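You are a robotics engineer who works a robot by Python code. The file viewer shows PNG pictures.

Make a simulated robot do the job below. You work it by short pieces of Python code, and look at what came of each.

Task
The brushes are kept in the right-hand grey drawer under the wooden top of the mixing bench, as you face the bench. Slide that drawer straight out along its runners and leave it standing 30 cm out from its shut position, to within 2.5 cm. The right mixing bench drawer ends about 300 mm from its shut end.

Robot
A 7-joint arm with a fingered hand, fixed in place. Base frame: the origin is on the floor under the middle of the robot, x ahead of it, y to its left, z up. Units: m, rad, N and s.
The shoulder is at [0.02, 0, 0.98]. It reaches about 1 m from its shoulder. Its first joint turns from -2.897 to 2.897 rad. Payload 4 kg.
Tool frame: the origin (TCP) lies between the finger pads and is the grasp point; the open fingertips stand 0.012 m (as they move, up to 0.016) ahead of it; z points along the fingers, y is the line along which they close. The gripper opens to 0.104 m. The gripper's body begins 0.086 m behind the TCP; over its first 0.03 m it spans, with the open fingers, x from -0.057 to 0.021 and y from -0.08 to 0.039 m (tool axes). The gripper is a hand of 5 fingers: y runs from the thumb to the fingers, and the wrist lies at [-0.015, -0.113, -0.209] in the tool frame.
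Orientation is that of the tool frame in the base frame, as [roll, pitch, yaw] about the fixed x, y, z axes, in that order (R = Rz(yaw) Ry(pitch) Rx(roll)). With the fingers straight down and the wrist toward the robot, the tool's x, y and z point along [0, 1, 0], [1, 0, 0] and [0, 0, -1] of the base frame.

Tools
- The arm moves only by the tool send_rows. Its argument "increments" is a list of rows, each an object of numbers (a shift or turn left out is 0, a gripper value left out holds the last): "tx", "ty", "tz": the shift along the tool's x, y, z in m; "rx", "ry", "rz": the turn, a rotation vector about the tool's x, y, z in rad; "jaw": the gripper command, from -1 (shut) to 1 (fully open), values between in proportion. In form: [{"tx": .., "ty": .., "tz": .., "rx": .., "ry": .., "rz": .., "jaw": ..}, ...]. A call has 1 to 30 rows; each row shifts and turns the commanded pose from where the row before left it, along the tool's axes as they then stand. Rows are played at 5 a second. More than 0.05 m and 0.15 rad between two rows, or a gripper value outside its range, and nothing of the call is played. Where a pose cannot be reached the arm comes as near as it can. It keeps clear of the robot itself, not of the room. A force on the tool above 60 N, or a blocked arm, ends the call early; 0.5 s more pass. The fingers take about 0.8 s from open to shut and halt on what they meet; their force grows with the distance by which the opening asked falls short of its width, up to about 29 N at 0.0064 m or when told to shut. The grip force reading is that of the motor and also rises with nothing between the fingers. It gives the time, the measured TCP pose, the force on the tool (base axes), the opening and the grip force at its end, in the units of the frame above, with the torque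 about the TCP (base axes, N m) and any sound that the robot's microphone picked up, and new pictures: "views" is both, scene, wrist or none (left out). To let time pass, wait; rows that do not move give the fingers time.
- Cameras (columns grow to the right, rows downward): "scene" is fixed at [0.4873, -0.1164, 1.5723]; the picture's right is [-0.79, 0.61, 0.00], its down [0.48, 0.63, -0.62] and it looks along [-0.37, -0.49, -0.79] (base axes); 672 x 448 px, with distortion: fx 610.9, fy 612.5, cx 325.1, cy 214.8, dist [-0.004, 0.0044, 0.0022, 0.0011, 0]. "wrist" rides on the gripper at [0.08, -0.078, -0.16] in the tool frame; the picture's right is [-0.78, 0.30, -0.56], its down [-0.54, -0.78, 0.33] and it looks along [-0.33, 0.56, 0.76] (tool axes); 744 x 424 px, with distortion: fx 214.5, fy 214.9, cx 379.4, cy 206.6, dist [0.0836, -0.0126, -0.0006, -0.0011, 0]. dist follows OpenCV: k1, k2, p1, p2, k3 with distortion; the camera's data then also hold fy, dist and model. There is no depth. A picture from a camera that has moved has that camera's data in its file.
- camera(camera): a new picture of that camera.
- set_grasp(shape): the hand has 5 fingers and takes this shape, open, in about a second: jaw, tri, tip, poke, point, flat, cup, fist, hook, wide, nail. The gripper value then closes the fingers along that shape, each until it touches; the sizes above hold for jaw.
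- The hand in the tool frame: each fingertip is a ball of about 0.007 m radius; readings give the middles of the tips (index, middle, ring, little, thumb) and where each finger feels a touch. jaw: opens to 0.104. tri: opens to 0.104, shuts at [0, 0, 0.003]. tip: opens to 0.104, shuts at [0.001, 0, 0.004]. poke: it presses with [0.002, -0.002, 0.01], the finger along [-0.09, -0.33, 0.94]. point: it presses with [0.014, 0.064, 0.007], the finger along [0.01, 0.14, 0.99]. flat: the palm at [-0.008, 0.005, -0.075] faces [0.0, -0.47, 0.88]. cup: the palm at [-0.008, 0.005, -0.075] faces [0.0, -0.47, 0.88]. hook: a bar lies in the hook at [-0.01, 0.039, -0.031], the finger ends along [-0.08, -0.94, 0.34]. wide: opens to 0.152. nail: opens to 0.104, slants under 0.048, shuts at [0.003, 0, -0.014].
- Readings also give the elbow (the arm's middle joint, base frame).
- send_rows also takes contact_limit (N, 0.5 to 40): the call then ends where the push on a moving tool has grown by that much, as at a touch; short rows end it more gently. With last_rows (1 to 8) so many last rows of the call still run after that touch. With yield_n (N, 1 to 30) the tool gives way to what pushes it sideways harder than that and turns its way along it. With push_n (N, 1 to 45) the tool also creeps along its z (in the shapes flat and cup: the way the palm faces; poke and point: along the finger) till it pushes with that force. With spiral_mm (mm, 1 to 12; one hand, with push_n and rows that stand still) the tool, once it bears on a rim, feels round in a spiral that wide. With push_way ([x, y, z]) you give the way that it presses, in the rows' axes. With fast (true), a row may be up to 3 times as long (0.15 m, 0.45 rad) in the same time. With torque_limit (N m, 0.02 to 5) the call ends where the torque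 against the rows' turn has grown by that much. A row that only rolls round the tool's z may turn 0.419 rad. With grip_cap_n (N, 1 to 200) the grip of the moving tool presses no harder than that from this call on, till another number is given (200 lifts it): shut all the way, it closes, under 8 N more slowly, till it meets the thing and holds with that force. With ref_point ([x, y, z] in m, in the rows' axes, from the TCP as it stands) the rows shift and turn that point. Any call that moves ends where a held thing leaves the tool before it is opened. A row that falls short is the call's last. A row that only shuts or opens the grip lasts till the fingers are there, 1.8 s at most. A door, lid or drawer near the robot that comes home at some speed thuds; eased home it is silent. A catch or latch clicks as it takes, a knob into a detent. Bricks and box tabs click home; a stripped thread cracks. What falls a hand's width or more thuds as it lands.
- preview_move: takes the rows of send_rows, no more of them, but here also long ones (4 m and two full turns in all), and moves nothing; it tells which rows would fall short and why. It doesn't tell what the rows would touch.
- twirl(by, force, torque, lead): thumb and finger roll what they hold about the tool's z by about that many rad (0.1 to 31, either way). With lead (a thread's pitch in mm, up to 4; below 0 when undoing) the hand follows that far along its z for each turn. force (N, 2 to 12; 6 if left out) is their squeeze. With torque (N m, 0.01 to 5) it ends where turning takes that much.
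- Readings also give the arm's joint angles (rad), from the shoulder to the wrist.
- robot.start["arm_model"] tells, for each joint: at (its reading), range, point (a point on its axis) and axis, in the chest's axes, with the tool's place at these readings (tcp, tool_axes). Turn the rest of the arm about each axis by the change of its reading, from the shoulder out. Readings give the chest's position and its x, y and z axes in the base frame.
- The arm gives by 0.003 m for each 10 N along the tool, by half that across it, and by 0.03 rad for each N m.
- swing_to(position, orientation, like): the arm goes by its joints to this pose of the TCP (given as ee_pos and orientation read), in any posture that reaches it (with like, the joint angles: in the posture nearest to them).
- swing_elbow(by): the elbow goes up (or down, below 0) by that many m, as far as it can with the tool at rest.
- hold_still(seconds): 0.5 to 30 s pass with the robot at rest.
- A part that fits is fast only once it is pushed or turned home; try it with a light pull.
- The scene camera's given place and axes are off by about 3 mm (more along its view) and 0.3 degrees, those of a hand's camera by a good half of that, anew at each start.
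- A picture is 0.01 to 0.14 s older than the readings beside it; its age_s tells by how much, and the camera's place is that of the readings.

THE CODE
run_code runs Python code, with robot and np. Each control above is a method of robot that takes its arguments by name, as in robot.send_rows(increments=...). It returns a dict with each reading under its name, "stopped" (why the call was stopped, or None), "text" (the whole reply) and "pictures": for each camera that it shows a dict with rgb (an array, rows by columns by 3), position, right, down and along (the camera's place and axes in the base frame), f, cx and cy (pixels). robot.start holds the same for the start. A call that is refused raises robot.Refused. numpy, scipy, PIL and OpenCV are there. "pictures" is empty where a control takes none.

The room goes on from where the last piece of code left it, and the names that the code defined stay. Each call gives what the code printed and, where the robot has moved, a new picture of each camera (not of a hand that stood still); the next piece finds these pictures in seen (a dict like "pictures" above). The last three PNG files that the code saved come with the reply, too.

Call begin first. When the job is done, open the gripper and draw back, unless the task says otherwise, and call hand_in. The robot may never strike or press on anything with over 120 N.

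Request:
begin()

```text
The code runs in /workdir/runs/start0.
time_s: 0.0
ee_pos: [0.0459, -0.5354, 0.9455]
orientation: [-3.141, 0.0, 1.571]
contact_force: [0.3, -0.3, -0.5]
ft_torque: [-0.03, -0.04, 0.01]
finger_gap: 0.1037
gripper_force: 0.2
shape: jaw
fingertips: [[0.0064, 0.0573, 0.0028], [-0.0107, 0.0588, 0.0037], [-0.0286, 0.0585, 0.0], [-0.0435, 0.0569, -0.0193], [0.0001, -0.059, 0.0024]]
joint angles: [1.744, 0.571, 0.023, 1.393, 0.644, 1.346, -1.927]
elbow: [-0.0134, -0.2024, 1.3015]
chest position: [-0.0007, 0.0001, 0.9793]
chest axes: [[1.0, 0.0, 0.0], [0.0, 1.0, 0.0], [0.0, 0.0, 1.0]]
at 0 s; pictures: scene, wrist
```

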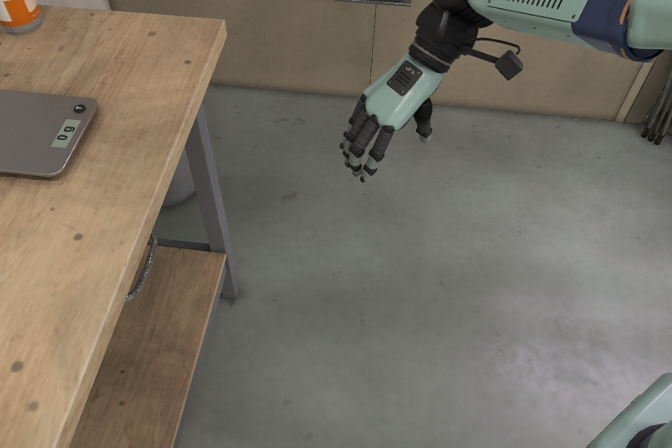

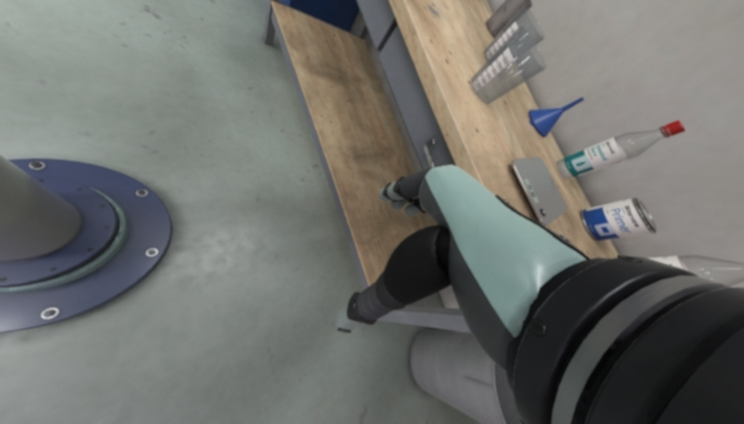

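```python
import json
from PIL import Image
s=robot.start
for k,v in s.items():
    if k not in('pictures','text'): print(k,v)
for k,p in s['pictures'].items():
    print(k,{a:b for a,b in p.items() if a!='rgb'})
    im=Image.fromarray(p['rgb']); im.resize((im.width*2,im.height*2),Image.LANCZOS).save(k+'0.png')
```

```text
stopped None
time_s 0.0
ee_pos [0.0459, -0.5354, 0.9455]
orientation [-3.141, 0.0, 1.571]
contact_force [0.3, -0.3, -0.5]
ft_torque [-0.03, -0.04, 0.01]
finger_gap 0.1037
gripper_force 0.2
shape jaw
fingertips [[0.0064, 0.0573, 0.0028], [-0.0107, 0.0588, 0.0037], [-0.0286, 0.0585, 0.0], [-0.0435, 0.0569, -0.0193], [0.0001, -0.059, 0.0024]]
joint angles [1.744, 0.571, 0.023, 1.393, 0.644, 1.346, -1.927]
elbow [-0.0134, -0.2024, 1.3015]
chest position [-0.0007, 0.0001, 0.9793]
chest axes [[1.0, 0.0, 0.0], [0.0, 1.0, 0.0], [0.0, 0.0, 1.0]]
arm_model {'at': [1.74376, 0.5709, 0.02286, 1.39207, 0.6435, 1.34582, -1.92649], 'range': [[-2.86234, 2.86234], [-1.46608, 2.05949], [-2.56563, 2.56563], [0.03491, 2.6529], [-2.86234, 2.86234], [-2.00713, 2.00713], [-3.00197, 3.00197]], 'point': [[0.02, 0.0, -0.19], [0.02, 0.0, 0.0], [0.0094, -0.0607, 0.0959], [-0.0153, -0.2023, 0.3197], [-0.032, -0.3134, 0.2733], [-0.0673, -0.5496, 0.1745], [-0.0252, -0.5496, 0.1186]], 'axis': [[0.0, 0.0, -1.0], [0.9851, -0.1721, 0.0], [-0.093, -0.5323, 0.8414], [0.9881, -0.1531, 0.0124], [-0.1368, -0.9139, -0.3821], [0.7487, -0.348, 0.5643], [0.6018, -0.0002, -0.7986]], 'slides': [False, False, False, False, False, False, False], 'tcp': [0.0462, -0.5346, -0.0347], 'tool_axes': [[0.0, 1.0, -0.0003], [1.0, 0.0, 0.0], [0.0, -0.0003, -1.0]]}
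scene {'position': array([ 0.4873, -0.1164,  1.5723]), 'right': array([-0.7945,  0.6073,  0.    ]), 'down': array([ 0.4784,  0.6258, -0.616 ]), 'along': array([-0.3741, -0.4894, -0.7877]), 'f': 610.9, 'cx': 325.1, 'cy': 214.8, 'fy': 612.5, 'dist': array([-0.004 ,  0.0044,  0.0022,  0.0011,  0.    ]), 'model': 'radial', 'age_s': 0.043}
wrist {'position': array([-0.0311, -0.454 ,  1.1043]), 'right': array([ 0.2957, -0.7761,  0.5569]), 'down': array([-0.7766, -0.5349, -0.333 ]), 'along': array([ 0.5563, -0.3341, -0.7609]), 'f': 214.5, 'cx': 379.4, 'cy': 206.6, 'fy': 214.9, 'dist': array([ 0.0836, -0.0126, -0.0006, -0.0011,  0.    ]), 'model': 'radial', 'age_s': 0.046}
at 0 s; pictures: scene0.png, wrist0.png
```

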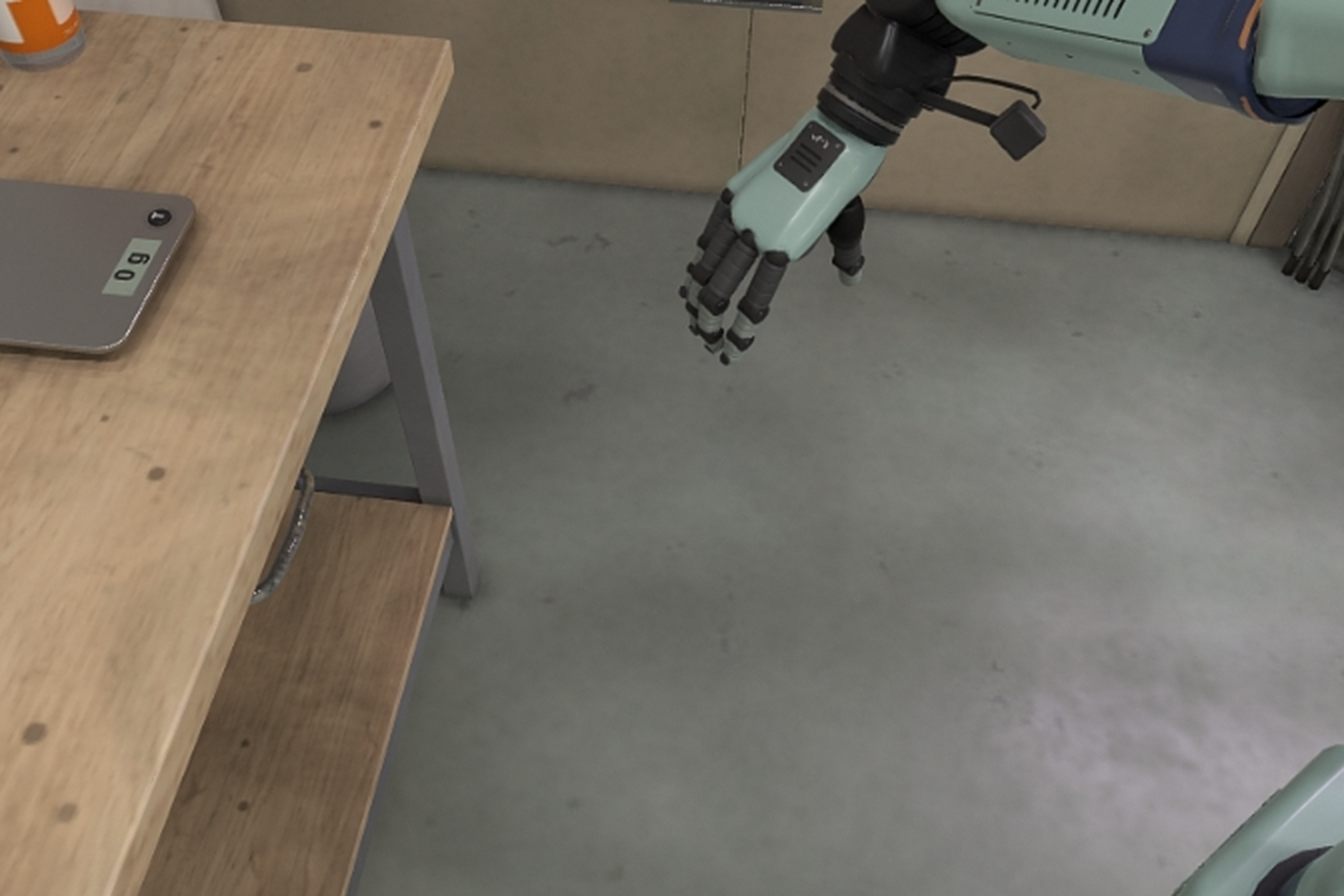

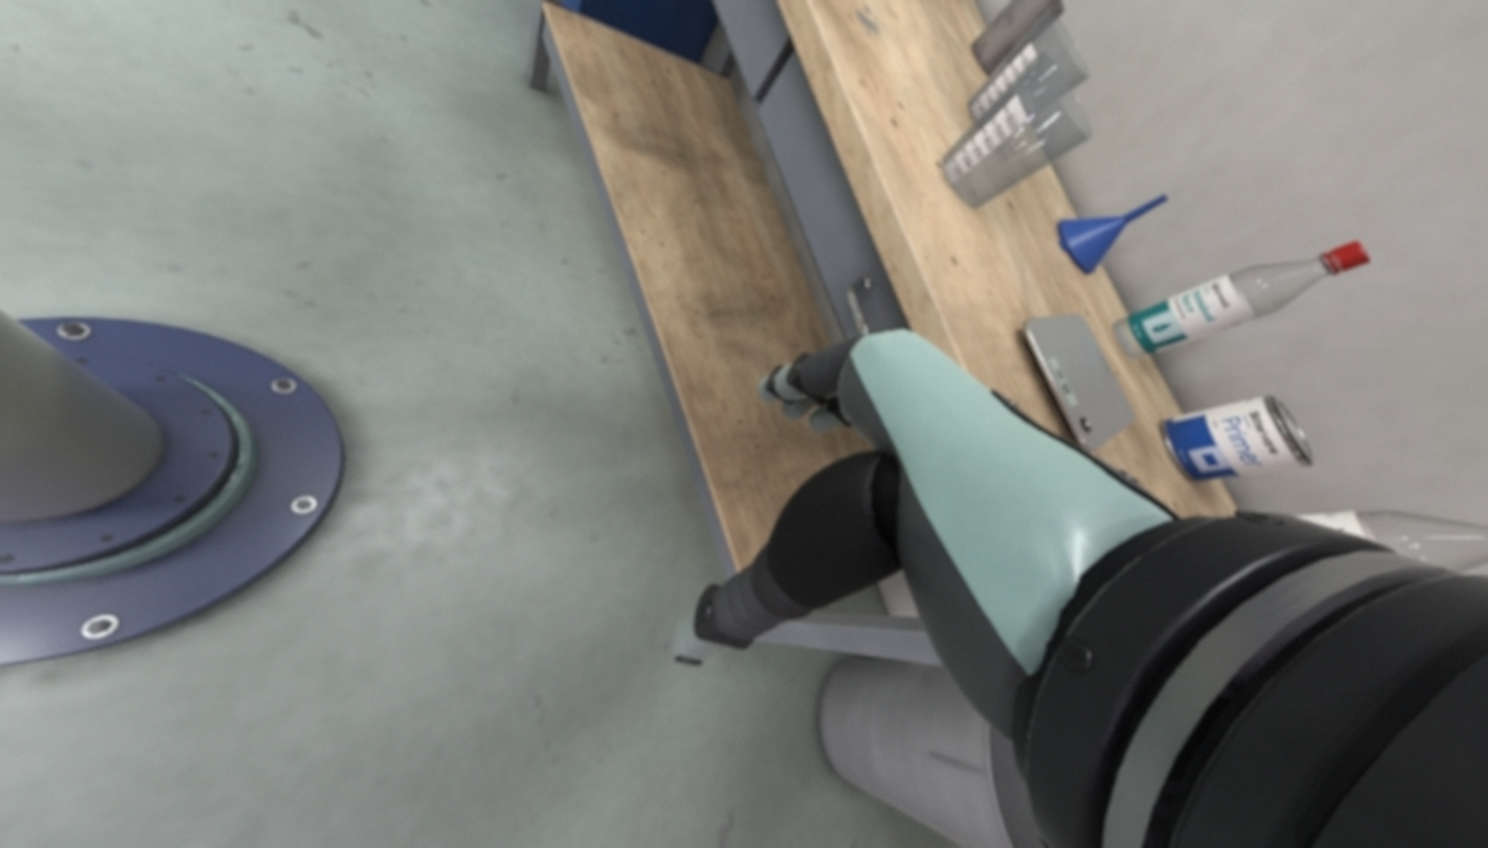

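```python
import cv2
from scipy.spatial.transform import Rotation as Rot
np.set_printoptions(precision=4,suppress=True)
def K(p): return np.array([[p['f'],0,p['cx']],[0,p.get('fy',p['f']),p['cy']],[0,0,1.]])
def ray(p,u,v):
    x=cv2.undistortPointsIter(np.array([[[u,v]]],float),K(p),np.array(p['dist'],float),None,None,(3,100,1e-9))[0,0]
    d=x[0]*np.array(p['right'])+x[1]*np.array(p['down'])+np.array(p['along'])
    return np.array(p['position']),d/np.linalg.norm(d)
def onz(p,u,v,z):
    o,d=ray(p,u,v); return o+d*(z-o[2])/d[2]
def proj(p,X):
    X=np.atleast_2d(X)-np.array(p['position'])
    C=np.stack([X@p['right'],X@p['down'],X@p['along']],1)
    return cv2.projectPoints(C,np.zeros(3),np.zeros(3),K(p),np.array(p['dist'],float))[0][:,0]
def tri(rs):
    A=np.zeros((3,3));b=np.zeros(3)
    for o,d in rs:
        M=np.eye(3)-np.outer(d,d);A+=M;b+=M@o
    X=np.linalg.solve(A,b)
    return X,[float(np.linalg.norm(np.cross(X-o,d))) for o,d in rs]
S0=s['pictures']['scene'];W0=s['pictures']['wrist']
print('scale button',tri([ray(S0,79.5,108.5),ray(W0,543,212.5)]))
print('leg foot',onz(S0,236,299,0))
print('handle end',tri([ray(S0,127,300),ray(W0,433,142)]))
for z in (0.85,0.9,0.95):
    print(z,onz(S0,225,20,z),onz(S0,52,447,z),onz(W0,412,20,z),onz(W0,480,178,z))
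def crop(p,box,k,name):
    im=Image.fromarray(p['rgb']).crop(box); im.resize((im.width*k,im.height*k),Image.BICUBIC).save(name)
crop(S0,(100,210,190,320),8,'a.png');crop(W0,(340,0,500,200),5,'b.png')
```

```text
scale button (array([ 0.3556, -0.926 ,  0.919 ]), [0.00023775907680379074, 0.00023775907680376272])
leg foot [ 0.1404 -1.0033  0.    ]
handle end (array([ 0.4435, -0.6497,  0.8102]), [0.008284680264050576, 0.0082846802640504])
0.85 [ 0.0033 -1.0802  0.85  ] [ 0.6023 -0.4874  0.85  ] [ 0.7458 -0.4577  0.85  ] [ 0.4073 -0.7974  0.85  ]
0.9 [ 0.0368 -1.0135  0.9   ] [ 0.5943 -0.4617  0.9   ] [ 0.593  -0.4569  0.9   ] [ 0.3211 -0.7299  0.9   ]
0.95 [ 0.0703 -0.9468  0.95  ] [ 0.5863 -0.4361  0.95  ] [ 0.4403 -0.4562  0.95  ] [ 0.2349 -0.6624  0.95  ]
at 0 s; pictures: a.png, b.png
```

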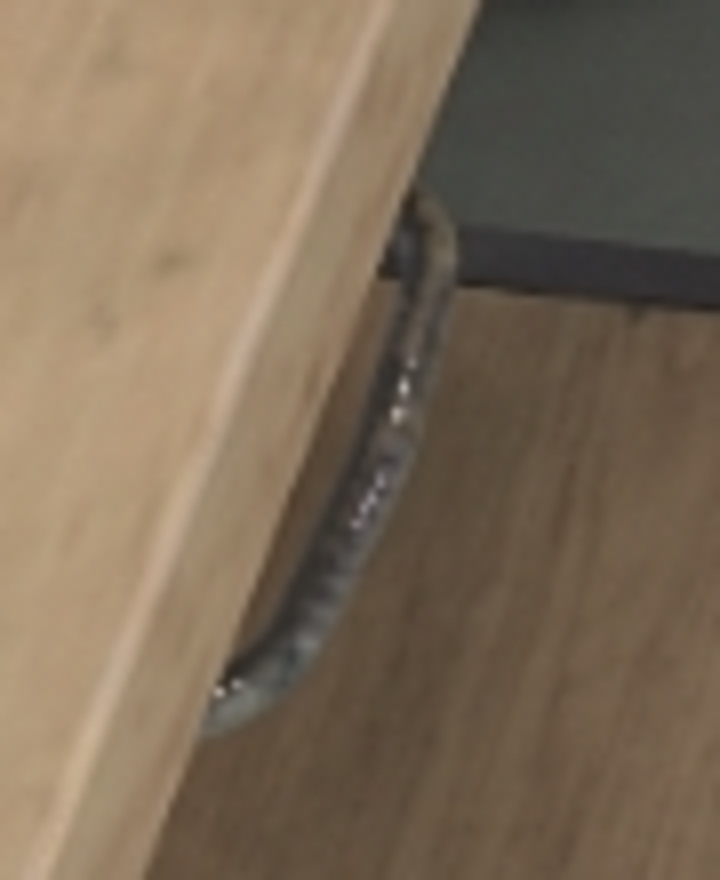

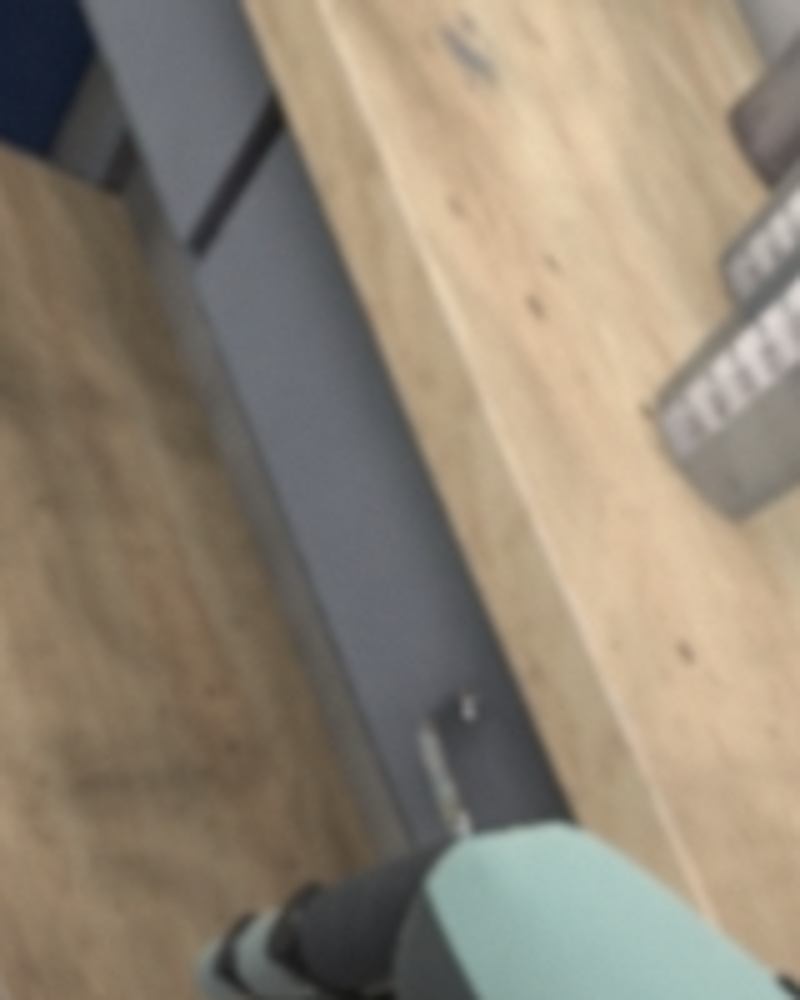

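```python
last=s
def pose(r=None):
    r=r or last
    return np.array(r['ee_pos']),Rot.from_euler('xyz',r['orientation']).as_matrix()
def rows_to(p0,R0,p1,R1,step=0.03,rstep=0.1,jaw=None):
    rv=Rot.from_matrix(R0.T@R1).as_rotvec()
    n=max(1,int(np.ceil(max(np.linalg.norm(p1-p0)/step,np.linalg.norm(rv)/rstep))))
    rows=[];R=R0.copy()
    for i in range(n):
        t=R.T@(p1-p0)/n; r=rv/n
        row=dict(tx=t[0],ty=t[1],tz=t[2],rx=r[0],ry=r[1],rz=r[2]); row={k:float(v) for k,v in row.items()}
        if jaw is not None: row['jaw']=jaw
        rows.append(row); R=R@Rot.from_rotvec(r).as_matrix()
    return rows
ang=np.radians(44.7)
e=np.array([np.cos(ang),np.sin(ang),0]); d=np.array([np.sin(ang),-np.cos(ang),0]); up=np.array([0,0,1.])
def Rp(pitch):
    a=np.radians(pitch); z=d*np.cos(a)-up*np.sin(a); y=up*np.cos(a)+d*np.sin(a)
    return np.stack([np.cross(y,z),y,z],1)
H=np.array([0.39,-0.69,0.81])
p0,R0=pose()
p1=H-0.22*d+np.array([0,0,0.04]); R1=Rp(35)
rows=rows_to(p0,R0,p1,R1)
print(p1,len(rows)); print(robot.preview_move(increments=rows)['text'])
for pit in (0,15,30):
    rr=rows_to(p0,R0,p1,R1,1,3)+rows_to(p1,R1,H-0.1*d,Rp(pit),1,3)+rows_to(H-0.1*d,Rp(pit),H,Rp(pit),1,3)+rows_to(H,Rp(pit),H-0.4*d,Rp(pit),0.05)
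    print(pit,robot.preview_move(increments=rr)['text'])
```

```text
[ 0.2353 -0.5336  0.85  ] 13
every row is in reach
fingertips at the last pose, as now bent (base frame): [[0.265, -0.554, 0.896], [0.254, -0.567, 0.896], [0.24, -0.577, 0.898], [0.217, -0.575, 0.908], [0.213, -0.51, 0.8]]
0 every row is in reach
fingertips at the last pose, as now bent (base frame): [[0.115, -0.403, 0.868], [0.104, -0.416, 0.869], [0.089, -0.425, 0.869], [0.065, -0.422, 0.867], [0.11, -0.406, 0.751]]
15 every row is in reach
fingertips at the last pose, as now bent (base frame): [[0.126, -0.414, 0.865], [0.115, -0.426, 0.866], [0.1, -0.436, 0.867], [0.076, -0.433, 0.87], [0.1, -0.396, 0.753]]
30 every row is in reach
fingertips at the last pose, as now bent (base frame): [[0.135, -0.423, 0.859], [0.124, -0.436, 0.859], [0.11, -0.446, 0.861], [0.087, -0.444, 0.869], [0.09, -0.385, 0.758]]
at 0 s; pictures: scene, wrist
```

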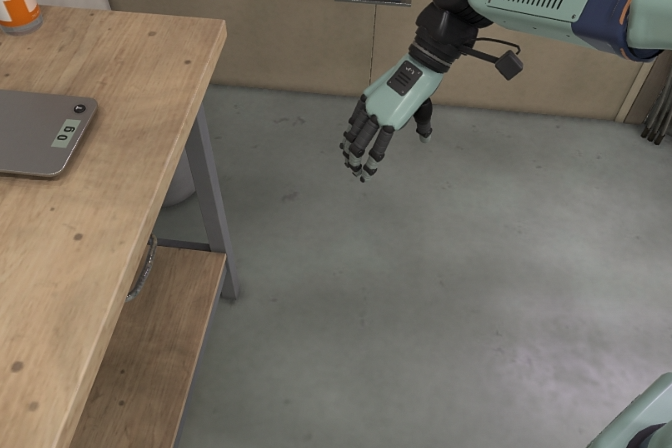

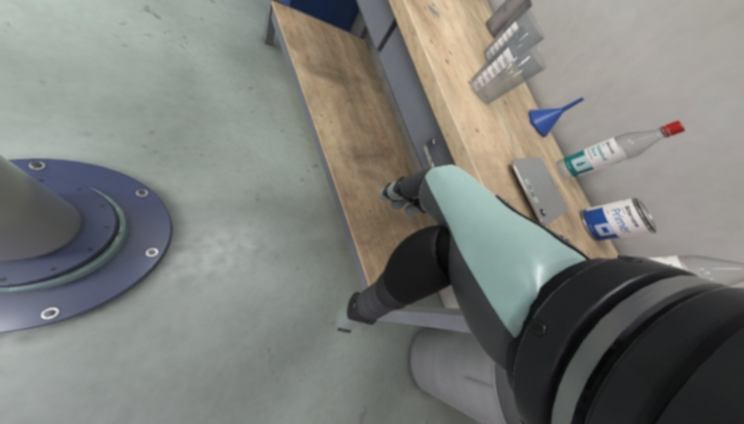

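```python
def brief(r):
    for k in ('stopped','time_s','ee_pos','orientation','contact_force','ft_torque','finger_gap','gripper_force','joint angles','elbow'):
        print(k,r.get(k),end='; ')
    print()
def go(p1,R1,step=0.03,rstep=0.1,jaw=None,**kw):
    global last
    p0,R0=pose()
    rows=rows_to(p0,R0,np.array(p1),R1,step,rstep,jaw)
    assert len(rows)<=30,len(rows)
    last=robot.send_rows(increments=rows,**kw); print(last['text']); return last
r=go(p1,R1,views='both')
W1=r['pictures']['wrist'];S1=r['pictures']['scene']
crop(W1,(0,0,744,424),2,'a.png')
```

```text
time_s: 3.2
ee_pos: [0.2351, -0.5312, 0.8502]
orientation: [2.183, 0.0, 0.777]
contact_force: [0.3, 1.1, -0.4]
ft_torque: [0.01, -0.01, 0.01]
finger_gap: 0.1037
gripper_force: 0.0
shape: jaw
fingertips: [[0.0064, 0.0573, 0.0028], [-0.0107, 0.0588, 0.0037], [-0.0286, 0.0585, 0.0], [-0.0435, 0.0569, -0.0193], [0.0001, -0.059, 0.0024]]
joint angles: [1.532, 0.808, 0.073, 2.068, 2.436, 1.365, -3.011]
elbow: [0.0316, -0.275, 1.2417]
joints allow a turn about the tool's z of: [0.524, -0.873]
chest position: [-0.0007, 0.0001, 0.9793]
chest axes: [[1.0, 0.0, 0.0], [0.0, 1.0, 0.0], [0.0, 0.0, 1.0]]
at 3 s; pictures: scene, wrist, a.png
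```

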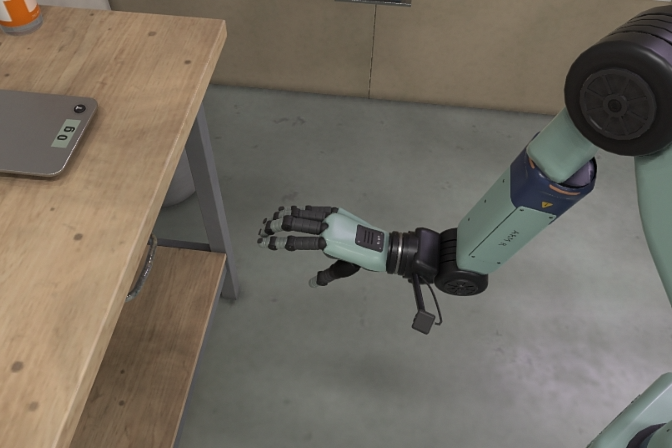

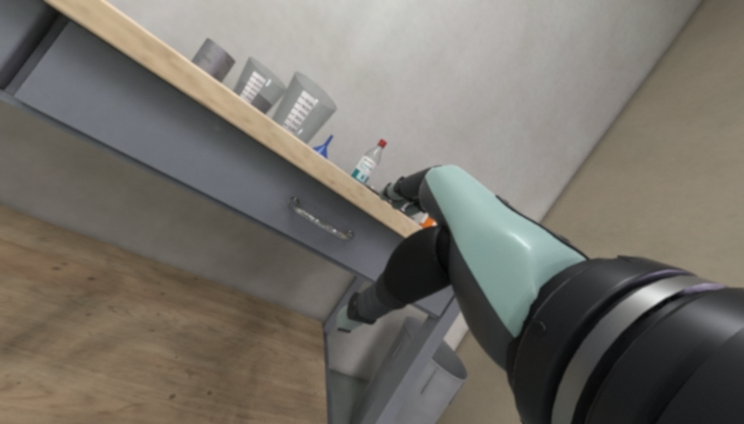

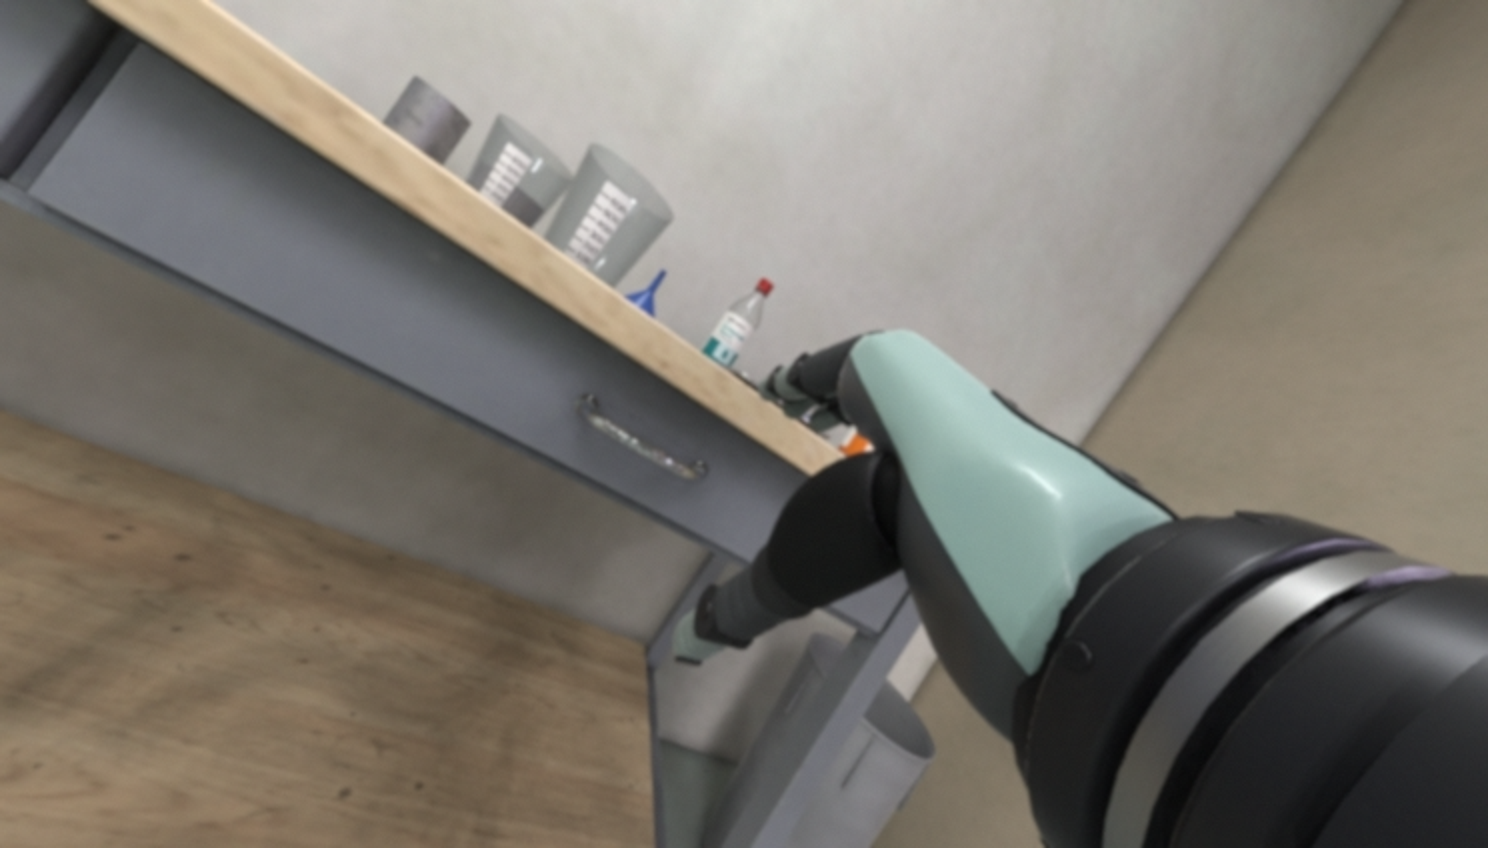

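```python
crop(W1,(270,170,380,270),10,'a.png')
crop(W1,(0,0,120,120),8,'b.png')
crop(W1,(380,250,480,350),8,'c.png')
print({a:b for a,b in W1.items() if a!='rgb'})
```

```text
{'position': array([ 0.1701, -0.3491,  0.8782]), 'right': array([-0.7541, -0.3396,  0.5622]), 'down': array([-0.5039, -0.2501, -0.8268]), 'along': array([ 0.4213, -0.9067,  0.0174]), 'f': 214.5, 'cx': 379.4, 'cy': 206.6, 'fy': 214.9, 'dist': array([ 0.0836, -0.0126, -0.0006, -0.0011,  0.    ]), 'model': 'radial', 'age_s': 0.036}
at 3 s; pictures: a.png, b.png, c.png
```

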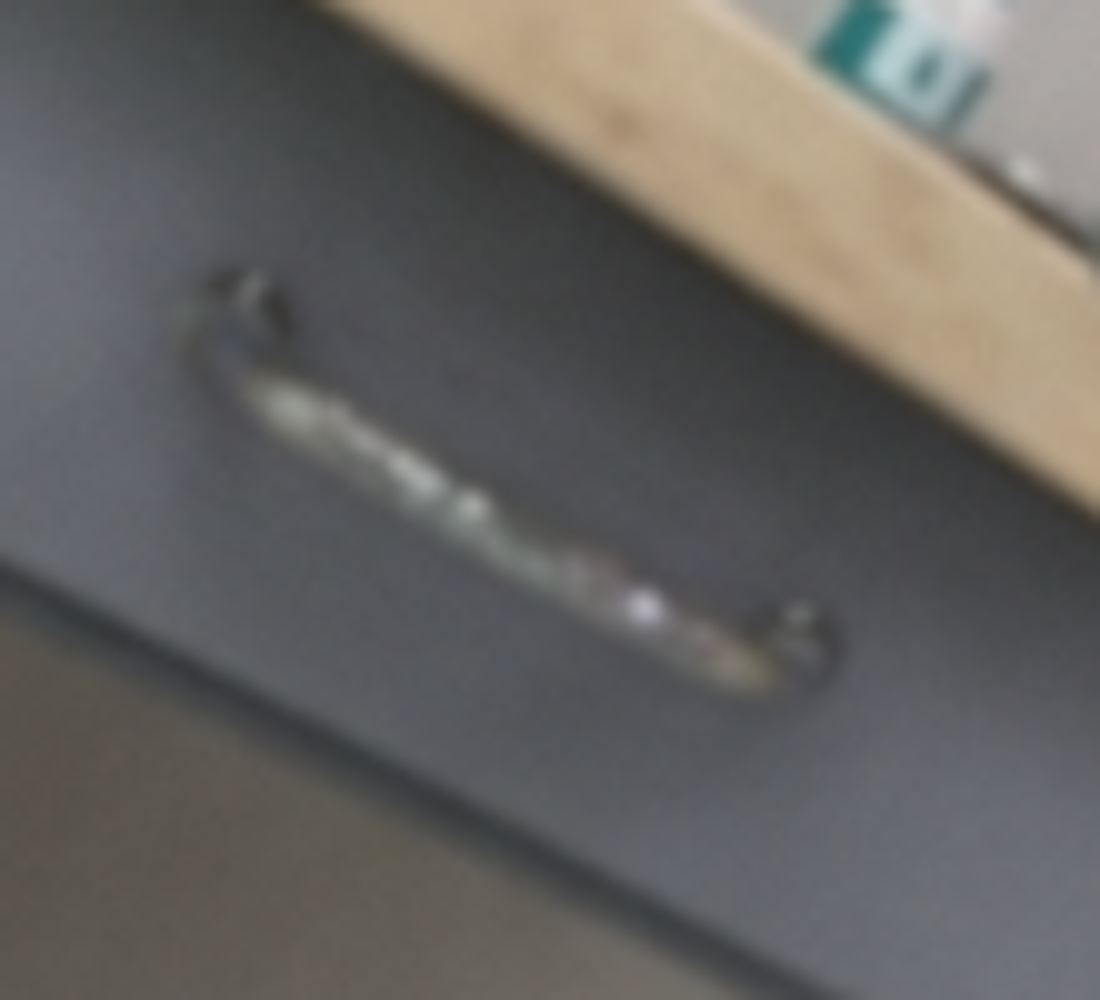

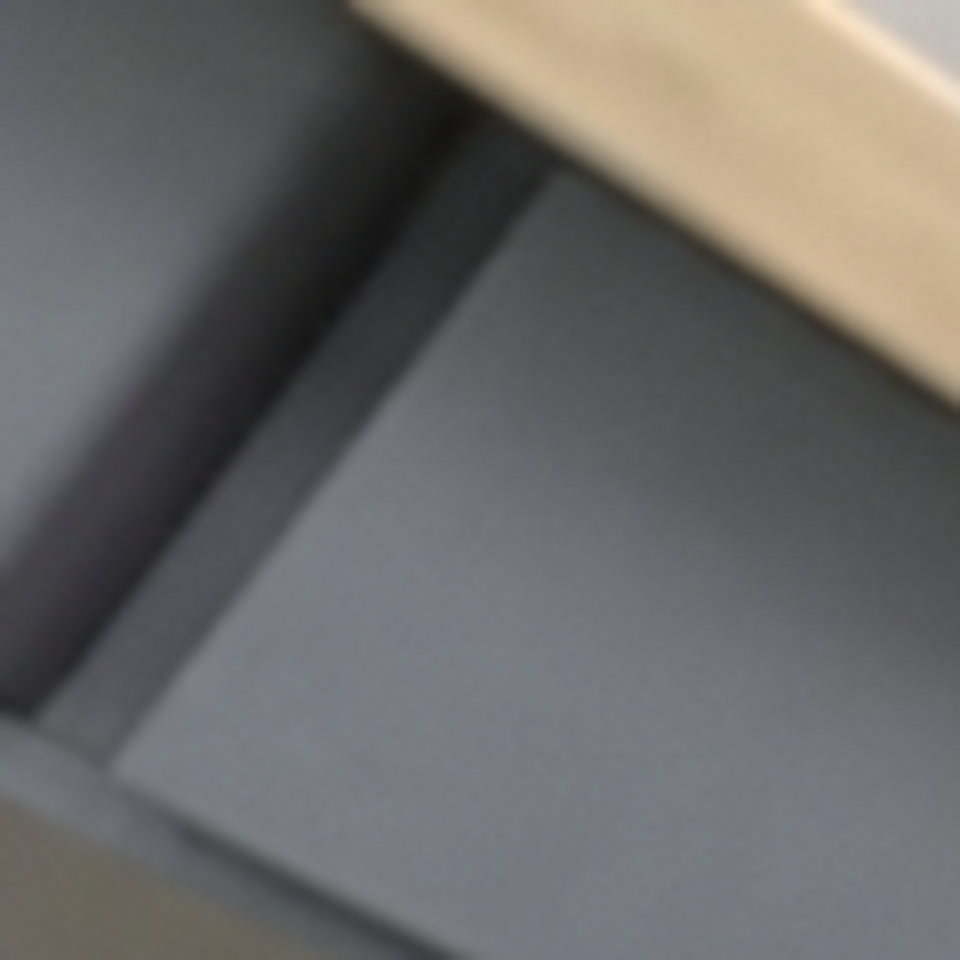

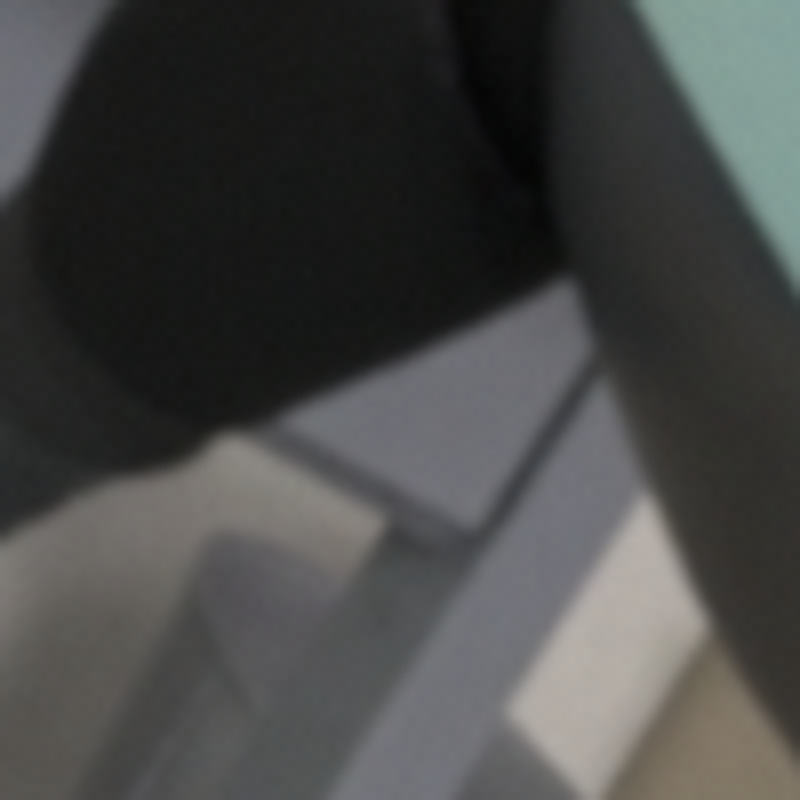

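```python
def B(X): X=np.array(X); return np.array([X@e,X@d,X[2]])
def px(x,y,box,k): return box[0]+x/k-0.5,box[1]+y/k-0.5
bw1=(270,170);bs=(100,210);bw0=(340,0)
X,er=tri([ray(W1,*px(250,300,bw1,10)),ray(W0,*px(465,705,bw0,5))]);print('left foot',X,B(X),er)
X,er=tri([ray(W1,*px(110,770,(0,0),8)),ray(W0,*px(200,265,bw0,5))]);print('drawer LL corner',X,B(X),er)
# handle centreline: scene rays vs wrist curve
wc=np.array([px(x,y,bw1,10) for x,y in [(220,350),(280,410),(400,480),(520,555),(640,615),(740,675),(800,665)]])
for x,y in [(230,700),(290,650),(335,570),(375,490),(405,410),(425,320),(432,250)]:
    o,dd=ray(S0,*px(x,y,bs,8))
    ts=np.linspace(0.8,1.1,601);P=o+ts[:,None]*dd;uv=proj(W1,P)
    cur=np.concatenate([np.linspace(wc[i],wc[i+1],50) for i in range(len(wc)-1)])
    D=np.linalg.norm(uv[:,None]-cur[None],axis=2).min(1);i=D.argmin();print((x,y),P[i],B(P[i]),D[i].round(2))
def plane(p,a,b):
    o,d1=ray(p,*a);_,d2=ray(p,*b);n=np.cross(d1,d2);n/=np.linalg.norm(n);return n,n@o
def line(pl1,pl2):
    t=np.cross(pl1[0],pl2[0]);t/=np.linalg.norm(t)
    X=np.linalg.solve(np.stack([pl1[0],pl2[0],e]),[pl1[1],pl2[1],H@e]);return np.degrees(np.arctan(t[1]/t[0])),t,B(X)
print('top upper edge',line(plane(S0,(221,20),(52,447)),plane(W1,px(830,0,(0,0),8),px(1100,275,bw1,10))))
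print('top lower edge',line(plane(S0,(226.5,36),(69,447)),plane(W1,px(350,0,(0,0),8),px(1100,520,bw1,10))))
```

```text
left foot [ 0.4655 -0.6603  0.8058] [-0.1336  0.7968  0.8058] [0.002055705242216584, 0.0020557052422167372]
drawer LL corner [ 0.7092 -0.4325  0.7431] [0.1999 0.8063 0.7431] [0.0025806838356500703, 0.002580683835650146]
(230, 700) [ 0.4394 -0.6521  0.7971] [-0.1463  0.7726  0.7971] 0.08
(290, 650) [ 0.4261 -0.6539  0.7987] [-0.1571  0.7645  0.7987] 0.03
(335, 570) [ 0.4117 -0.6641  0.7992] [-0.1745  0.7616  0.7992] 0.11
(375, 490) [ 0.3976 -0.6758  0.7986] [-0.1928  0.7601  0.7986] 0.13
(405, 410) [ 0.3849 -0.6879  0.7996] [-0.2102  0.7597  0.7996] 0.07
(425, 320) [ 0.3721 -0.7044  0.7993] [-0.2309  0.7624  0.7993] 0.08
(432, 250) [ 0.3637 -0.7166  0.8017] [-0.2455  0.7652  0.8017] 0.04
top upper edge (np.float64(45.244944978465334), array([ 0.7041,  0.7101, -0.    ]), array([-0.2081,  0.7491,  0.9002]))
top lower edge (np.float64(45.1074562741207), array([0.7058, 0.7084, 0.0043]), array([-0.2081,  0.7465,  0.8623]))
at 3 s; pictures: none, as the robot has not moved
```

```python
ang=np.radians(45.0)
e0,d0=e.copy(),d.copy()
H=-0.198*e0+0.760*d0+0.799*up
e=np.array([np.cos(ang),np.sin(ang),0]); d=np.array([np.sin(ang),-np.cos(ang),0])
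print(H,B(H))
am=s['arm_model'];q0=np.array(am['at']);rng=np.array(am['range']);ch=np.array(s['chest position'])
def fk(q,all=False):
    R=np.eye(3);t=np.zeros(3);pts=[]
    for i in range(7):
        a=np.array(am['axis'][i]);p=np.array(am['point'][i]);pts.append(R@p+t+ch)
        Ri=Rot.from_rotvec(a/np.linalg.norm(a)*(q[i]-q0[i])).as_matrix()
        t=t+R@(p-Ri@p);R=R@Ri
    out=(R@np.array(am['tcp'])+t+ch,R@np.array(am['tool_axes']).T)
    return out+(np.array(pts),) if all else out
print(fk(last['joint angles'])[0],last['ee_pos'])
from scipy.optimize import least_squares
def ik(p,R,qi,w=0.003):
    def f(q):
        pp,RR=fk(q);return np.r_[(pp-p)*3,Rot.from_matrix(RR@R.T).as_rotvec(),w*(q-qi)]
    r=least_squares(f,np.clip(qi,rng[:,0]+1e-3,rng[:,1]-1e-3),bounds=(rng[:,0],rng[:,1]));return r.x,np.linalg.norm(r.fun[:6])
qc=np.array(last['joint angles'])
qf=qc.copy();qf[4]-=np.pi;qf[5]*=-1;qf[6]+=np.pi
for name,qs in(('now',qc),('flip',qf)):
  for pit in (10,25):
    q=qs
    for off in (0.1,0,0.15,0.3,0.4):
        q,er=ik(H-off*d,Rp(pit),q);print(name,pit,off,q.round(2),round(er,4),fk(q,True)[2][3].round(2))
```

```text
[ 0.3938 -0.6795  0.799 ] [-0.202  0.759  0.799]
[ 0.2346 -0.5307  0.8483] [0.2351, -0.5312, 0.8502]
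now 10 0.1 [ 1.3   1.29  0.01  1.55  2.68  1.77 -3.  ] 0.0 [ 0.12 -0.35  1.09]
now 10 0 [ 1.24  1.39  0.05  1.22  2.73  1.53 -2.96] 0.0 [ 0.14 -0.35  1.05]
now 10 0.15 [ 1.31  1.26 -0.04  1.69  2.66  1.89 -3.  ] 0.0 [ 0.11 -0.35  1.1 ]
now 10 0.3 [ 1.51  1.15 -0.1   1.99  2.39  2.01 -3.  ] 0.1535 [ 0.04 -0.35  1.14]
now 10 0.4 [ 1.8   1.08 -0.09  2.1   2.05  2.01 -3.  ] 0.268 [-0.06 -0.33  1.16]
now 25 0.1 [ 1.33  1.13  0.04  1.68  2.61  1.47 -3.  ] 0.0 [ 0.1  -0.33  1.14]
now 25 0 [ 1.26  1.23  0.07  1.36  2.66  1.25 -2.96] 0.0 [ 0.13 -0.34  1.11]
now 25 0.15 [ 1.34  1.09 -0.02  1.81  2.6   1.59 -3.  ] 0.0 [ 0.1  -0.33  1.15]
now 25 0.3 [ 1.36  1.09 -0.26  2.14  2.49  1.98 -3.  ] 0.0 [ 0.09 -0.33  1.15]
now 25 0.4 [ 1.53  1.02 -0.34  2.26  2.21  2.01 -3.  ] 0.1252 [ 0.03 -0.32  1.18]
flip 10 0.1 [ 1.45  1.3   0.2   1.55 -0.63 -1.69  0.01] 0.0 [ 0.06 -0.36  1.08]
flip 10 0 [ 1.36  1.4   0.25  1.22 -0.58 -1.47  0.07] 0.0 [ 0.1  -0.37  1.04]
flip 10 0.15 [ 1.49  1.27  0.17  1.69 -0.67 -1.79 -0.01] 0.0 [ 0.05 -0.36  1.09]
flip 10 0.3 [ 1.74  1.25  0.13  2.01 -0.99 -2.01 -0.19] 0.0 [-0.04 -0.36  1.1 ]
flip 10 0.4 [ 2.03  1.29  0.13  2.14 -1.35 -2.01 -0.34] 0.0 [-0.14 -0.33  1.09]
flip 25 0.1 [ 1.43  1.13  0.16  1.68 -0.6  -1.42  0.06] 0.0 [ 0.07 -0.34  1.14]
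flip 25 0 [ 1.34  1.24  0.19  1.36 -0.55 -1.22  0.12] 0.0 [ 0.1  -0.35  1.1 ]
flip 25 0.15 [ 1.48  1.1   0.14  1.81 -0.64 -1.52  0.04] 0.0 [ 0.05 -0.34  1.15]
flip 25 0.3 [ 1.62  1.06 -0.    2.14 -0.85 -1.82 -0.04] 0.0 [ 0.   -0.33  1.16]
flip 25 0.4 [ 1.75  1.1  -0.15  2.27 -1.09 -2.01 -0.14] 0.0 [-0.04 -0.33  1.15]
at 3 s; pictures: none, as the robot has not moved
```

```python
pA=H-0.30*d+0.10*up+0.01*e;RA=Rp(45)
r=go(pA,RA)
qc=np.array(last['joint angles'])
qf=qc.copy();qf[4]-=np.pi;qf[5]*=-1;qf[6]+=np.pi
qf,er=ik(pA,RA,qf);print(qf,er)
for t in np.linspace(0,1,9):
    p,R,pts=fk(qc+(qf-qc)*t,True);print(t,p,B(p),B(p+R@np.array([0.08,-0.078,-0.16])))
```

```text
time_s: 4.6
ee_pos: [0.1879, -0.4602, 0.8999]
orientation: [2.354, 0.0, 0.785]
contact_force: [0.7, -0.1, -0.5]
ft_torque: [0.03, 0.01, -0.02]
finger_gap: 0.1037
gripper_force: 0.0
shape: jaw
fingertips: [[0.0064, 0.0573, 0.0028], [-0.0107, 0.0588, 0.0037], [-0.0286, 0.0585, 0.0], [-0.0435, 0.0569, -0.0193], [0.0001, -0.059, 0.0024]]
joint angles: [1.566, 0.464, -0.021, 2.3, 2.269, 1.187, -2.847]
elbow: [0.0222, -0.1713, 1.3205]
joints allow a turn about the tool's z of: [0.524, -0.524]
chest position: [-0.0007, 0.0001, 0.9793]
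chest axes: [[1.0, 0.0, 0.0], [0.0, 1.0, 0.0], [0.0, 0.0, 1.0]]
[ 1.5615  0.4608 -0.0188  2.3015 -0.8699 -1.1798  0.2954] 1.8520466089587793e-07
0.0 [ 0.1868 -0.4614  0.8992] [-0.1941  0.4583  0.8992] [-0.1138  0.2899  0.9564]
0.125 [ 0.187  -0.3899  0.8213] [-0.1435  0.408   0.8213] [-0.1044  0.2721  0.9558]
0.25 [ 0.1387 -0.3384  0.7639] [-0.1412  0.3373  0.7639] [-0.1042  0.266   0.9418]
0.375 [ 0.0679 -0.3277  0.7342] [-0.1837  0.2797  0.7342] [-0.1133  0.2644  0.9155]
0.5 [ 0.0072 -0.3609  0.7335] [-0.2501  0.2604  0.7335] [-0.1336  0.2675  0.8899]
0.625 [-0.0143 -0.4226  0.7585] [-0.309   0.2887  0.7585] [-0.1562  0.2809  0.8796]
0.75 [ 0.0185 -0.4817  0.8013] [-0.3276  0.3537  0.8013] [-0.1624  0.3011  0.891 ]
0.875 [ 0.0973 -0.5021  0.8512] [-0.2863  0.4238  0.8512] [-0.1429  0.3105  0.9196]
1.0 [ 0.1888 -0.4603  0.899 ] [-0.192  0.459  0.899] [-0.112   0.2907  0.957 ]
at 5 s; pictures: scene, wrist
```

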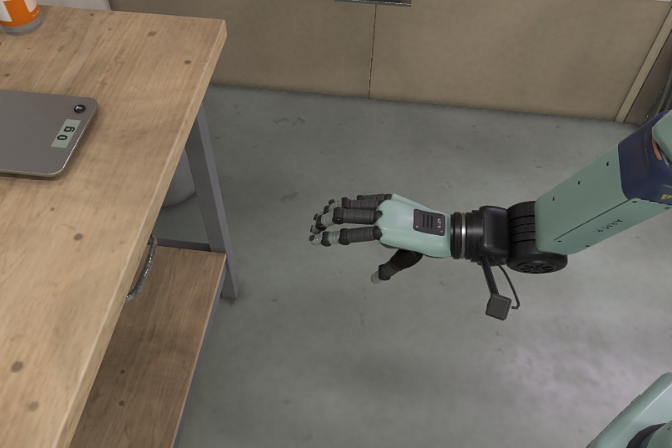

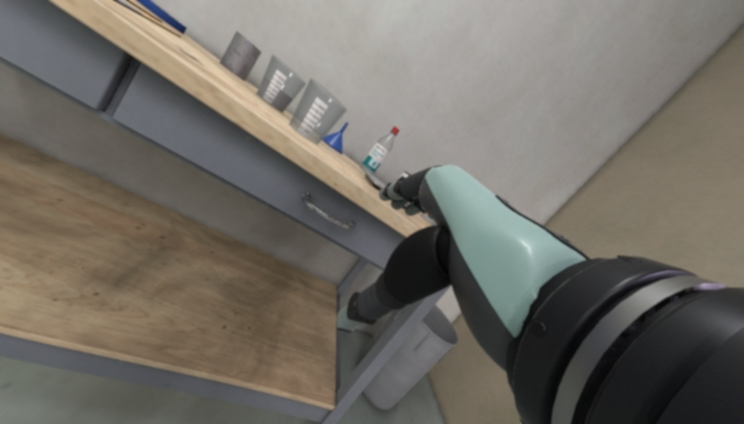

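```python
W2=seen['wrist']
try:
    last=robot.swing_to(position=[float(x) for x in pA],orientation=[float(x) for x in Rot.from_matrix(RA).as_euler('xyz')],like=[float(x) for x in qf]);print(last['text'])
except robot.Refused as ex: print('refused',ex)
```

```text
time_s: 9.8
ee_pos: [0.1883, -0.4606, 0.8994]
orientation: [2.355, 0.0, 0.787]
contact_force: [-0.1, 0.2, 0.3]
ft_torque: [0.0, 0.01, -0.01]
finger_gap: 0.1037
gripper_force: 0.0
shape: jaw
fingertips: [[0.0064, 0.0573, 0.0028], [-0.0107, 0.0588, 0.0037], [-0.0286, 0.0585, 0.0], [-0.0435, 0.0569, -0.0193], [0.0001, -0.059, 0.0024]]
joint angles: [1.545, 0.466, -0.044, 2.302, -0.871, -1.194, 0.298]
elbow: [0.0259, -0.1691, 1.3203]
chest position: [-0.0007, 0.0001, 0.9793]
chest axes: [[1.0, 0.0, 0.0], [0.0, 1.0, 0.0], [0.0, 0.0, 1.0]]
at 10 s; pictures: scene, wrist
```

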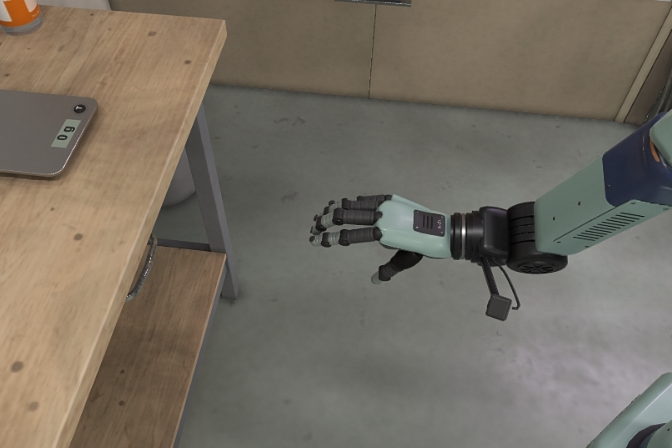

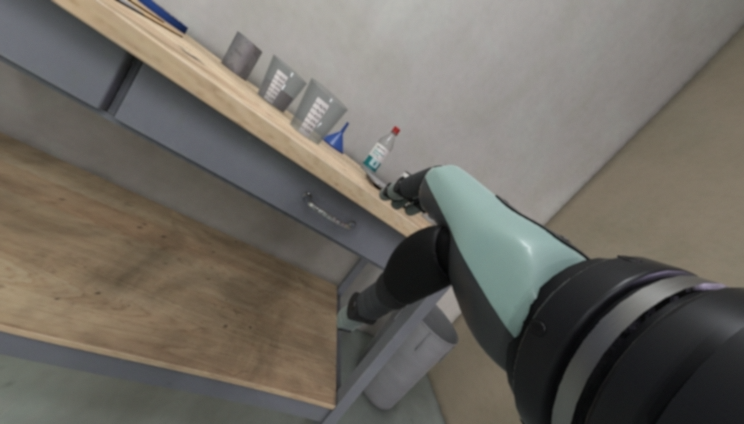

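```python
RG=Rp(12)
G=H+0.012*e
r=go(G-0.06*d,RG,step=0.025,rstep=0.06,jaw=-0.2,views='both')
W3=r['pictures']['wrist'];S3=r['pictures']['scene']
crop(W3,(220,150,480,380),4,'a.png');crop(S3,(100,180,320,340),5,'b.png')
print(proj(W3,H),proj(S3,H))
p,R=pose()
print(robot.preview_move(increments=rows_to(p,R,G,RG)+rows_to(G,RG,G-0.36*d,RG))['text'])
```

```text
time_s: 12.5
ee_pos: [0.3574, -0.626, 0.799]
orientation: [1.782, 0.003, 0.785]
contact_force: [0.1, -0.1, 0.1]
ft_torque: [0.03, -0.03, 0.0]
finger_gap: 0.0405
gripper_force: 0.0
shape: jaw
fingertips: [[0.0064, 0.0272, 0.0041], [-0.0108, 0.0279, 0.0038], [-0.0266, 0.0287, 0.0003], [-0.042, 0.0297, -0.0116], [-0.0002, -0.0282, 0.003]]
joint angles: [1.36, 1.304, 0.166, 1.477, -0.545, -1.613, 0.049]
elbow: [0.0982, -0.358, 1.0816]
joints allow a turn about the tool's z of: [5.061, -4.712]
chest position: [-0.0007, 0.0001, 0.9793]
chest axes: [[1.0, 0.0, 0.0], [0.0, 1.0, 0.0], [0.0, 0.0, 1.0]]
[[359.1235 250.7305]] [[147.4396 267.6852]]
every row is in reach
fingertips at the last pose, as now bent (base frame): [[0.162, -0.422, 0.824], [0.15, -0.434, 0.825], [0.136, -0.442, 0.827], [0.117, -0.445, 0.83], [0.149, -0.417, 0.771]]
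at 12 s; pictures: scene, wrist, a.png, b.png
```

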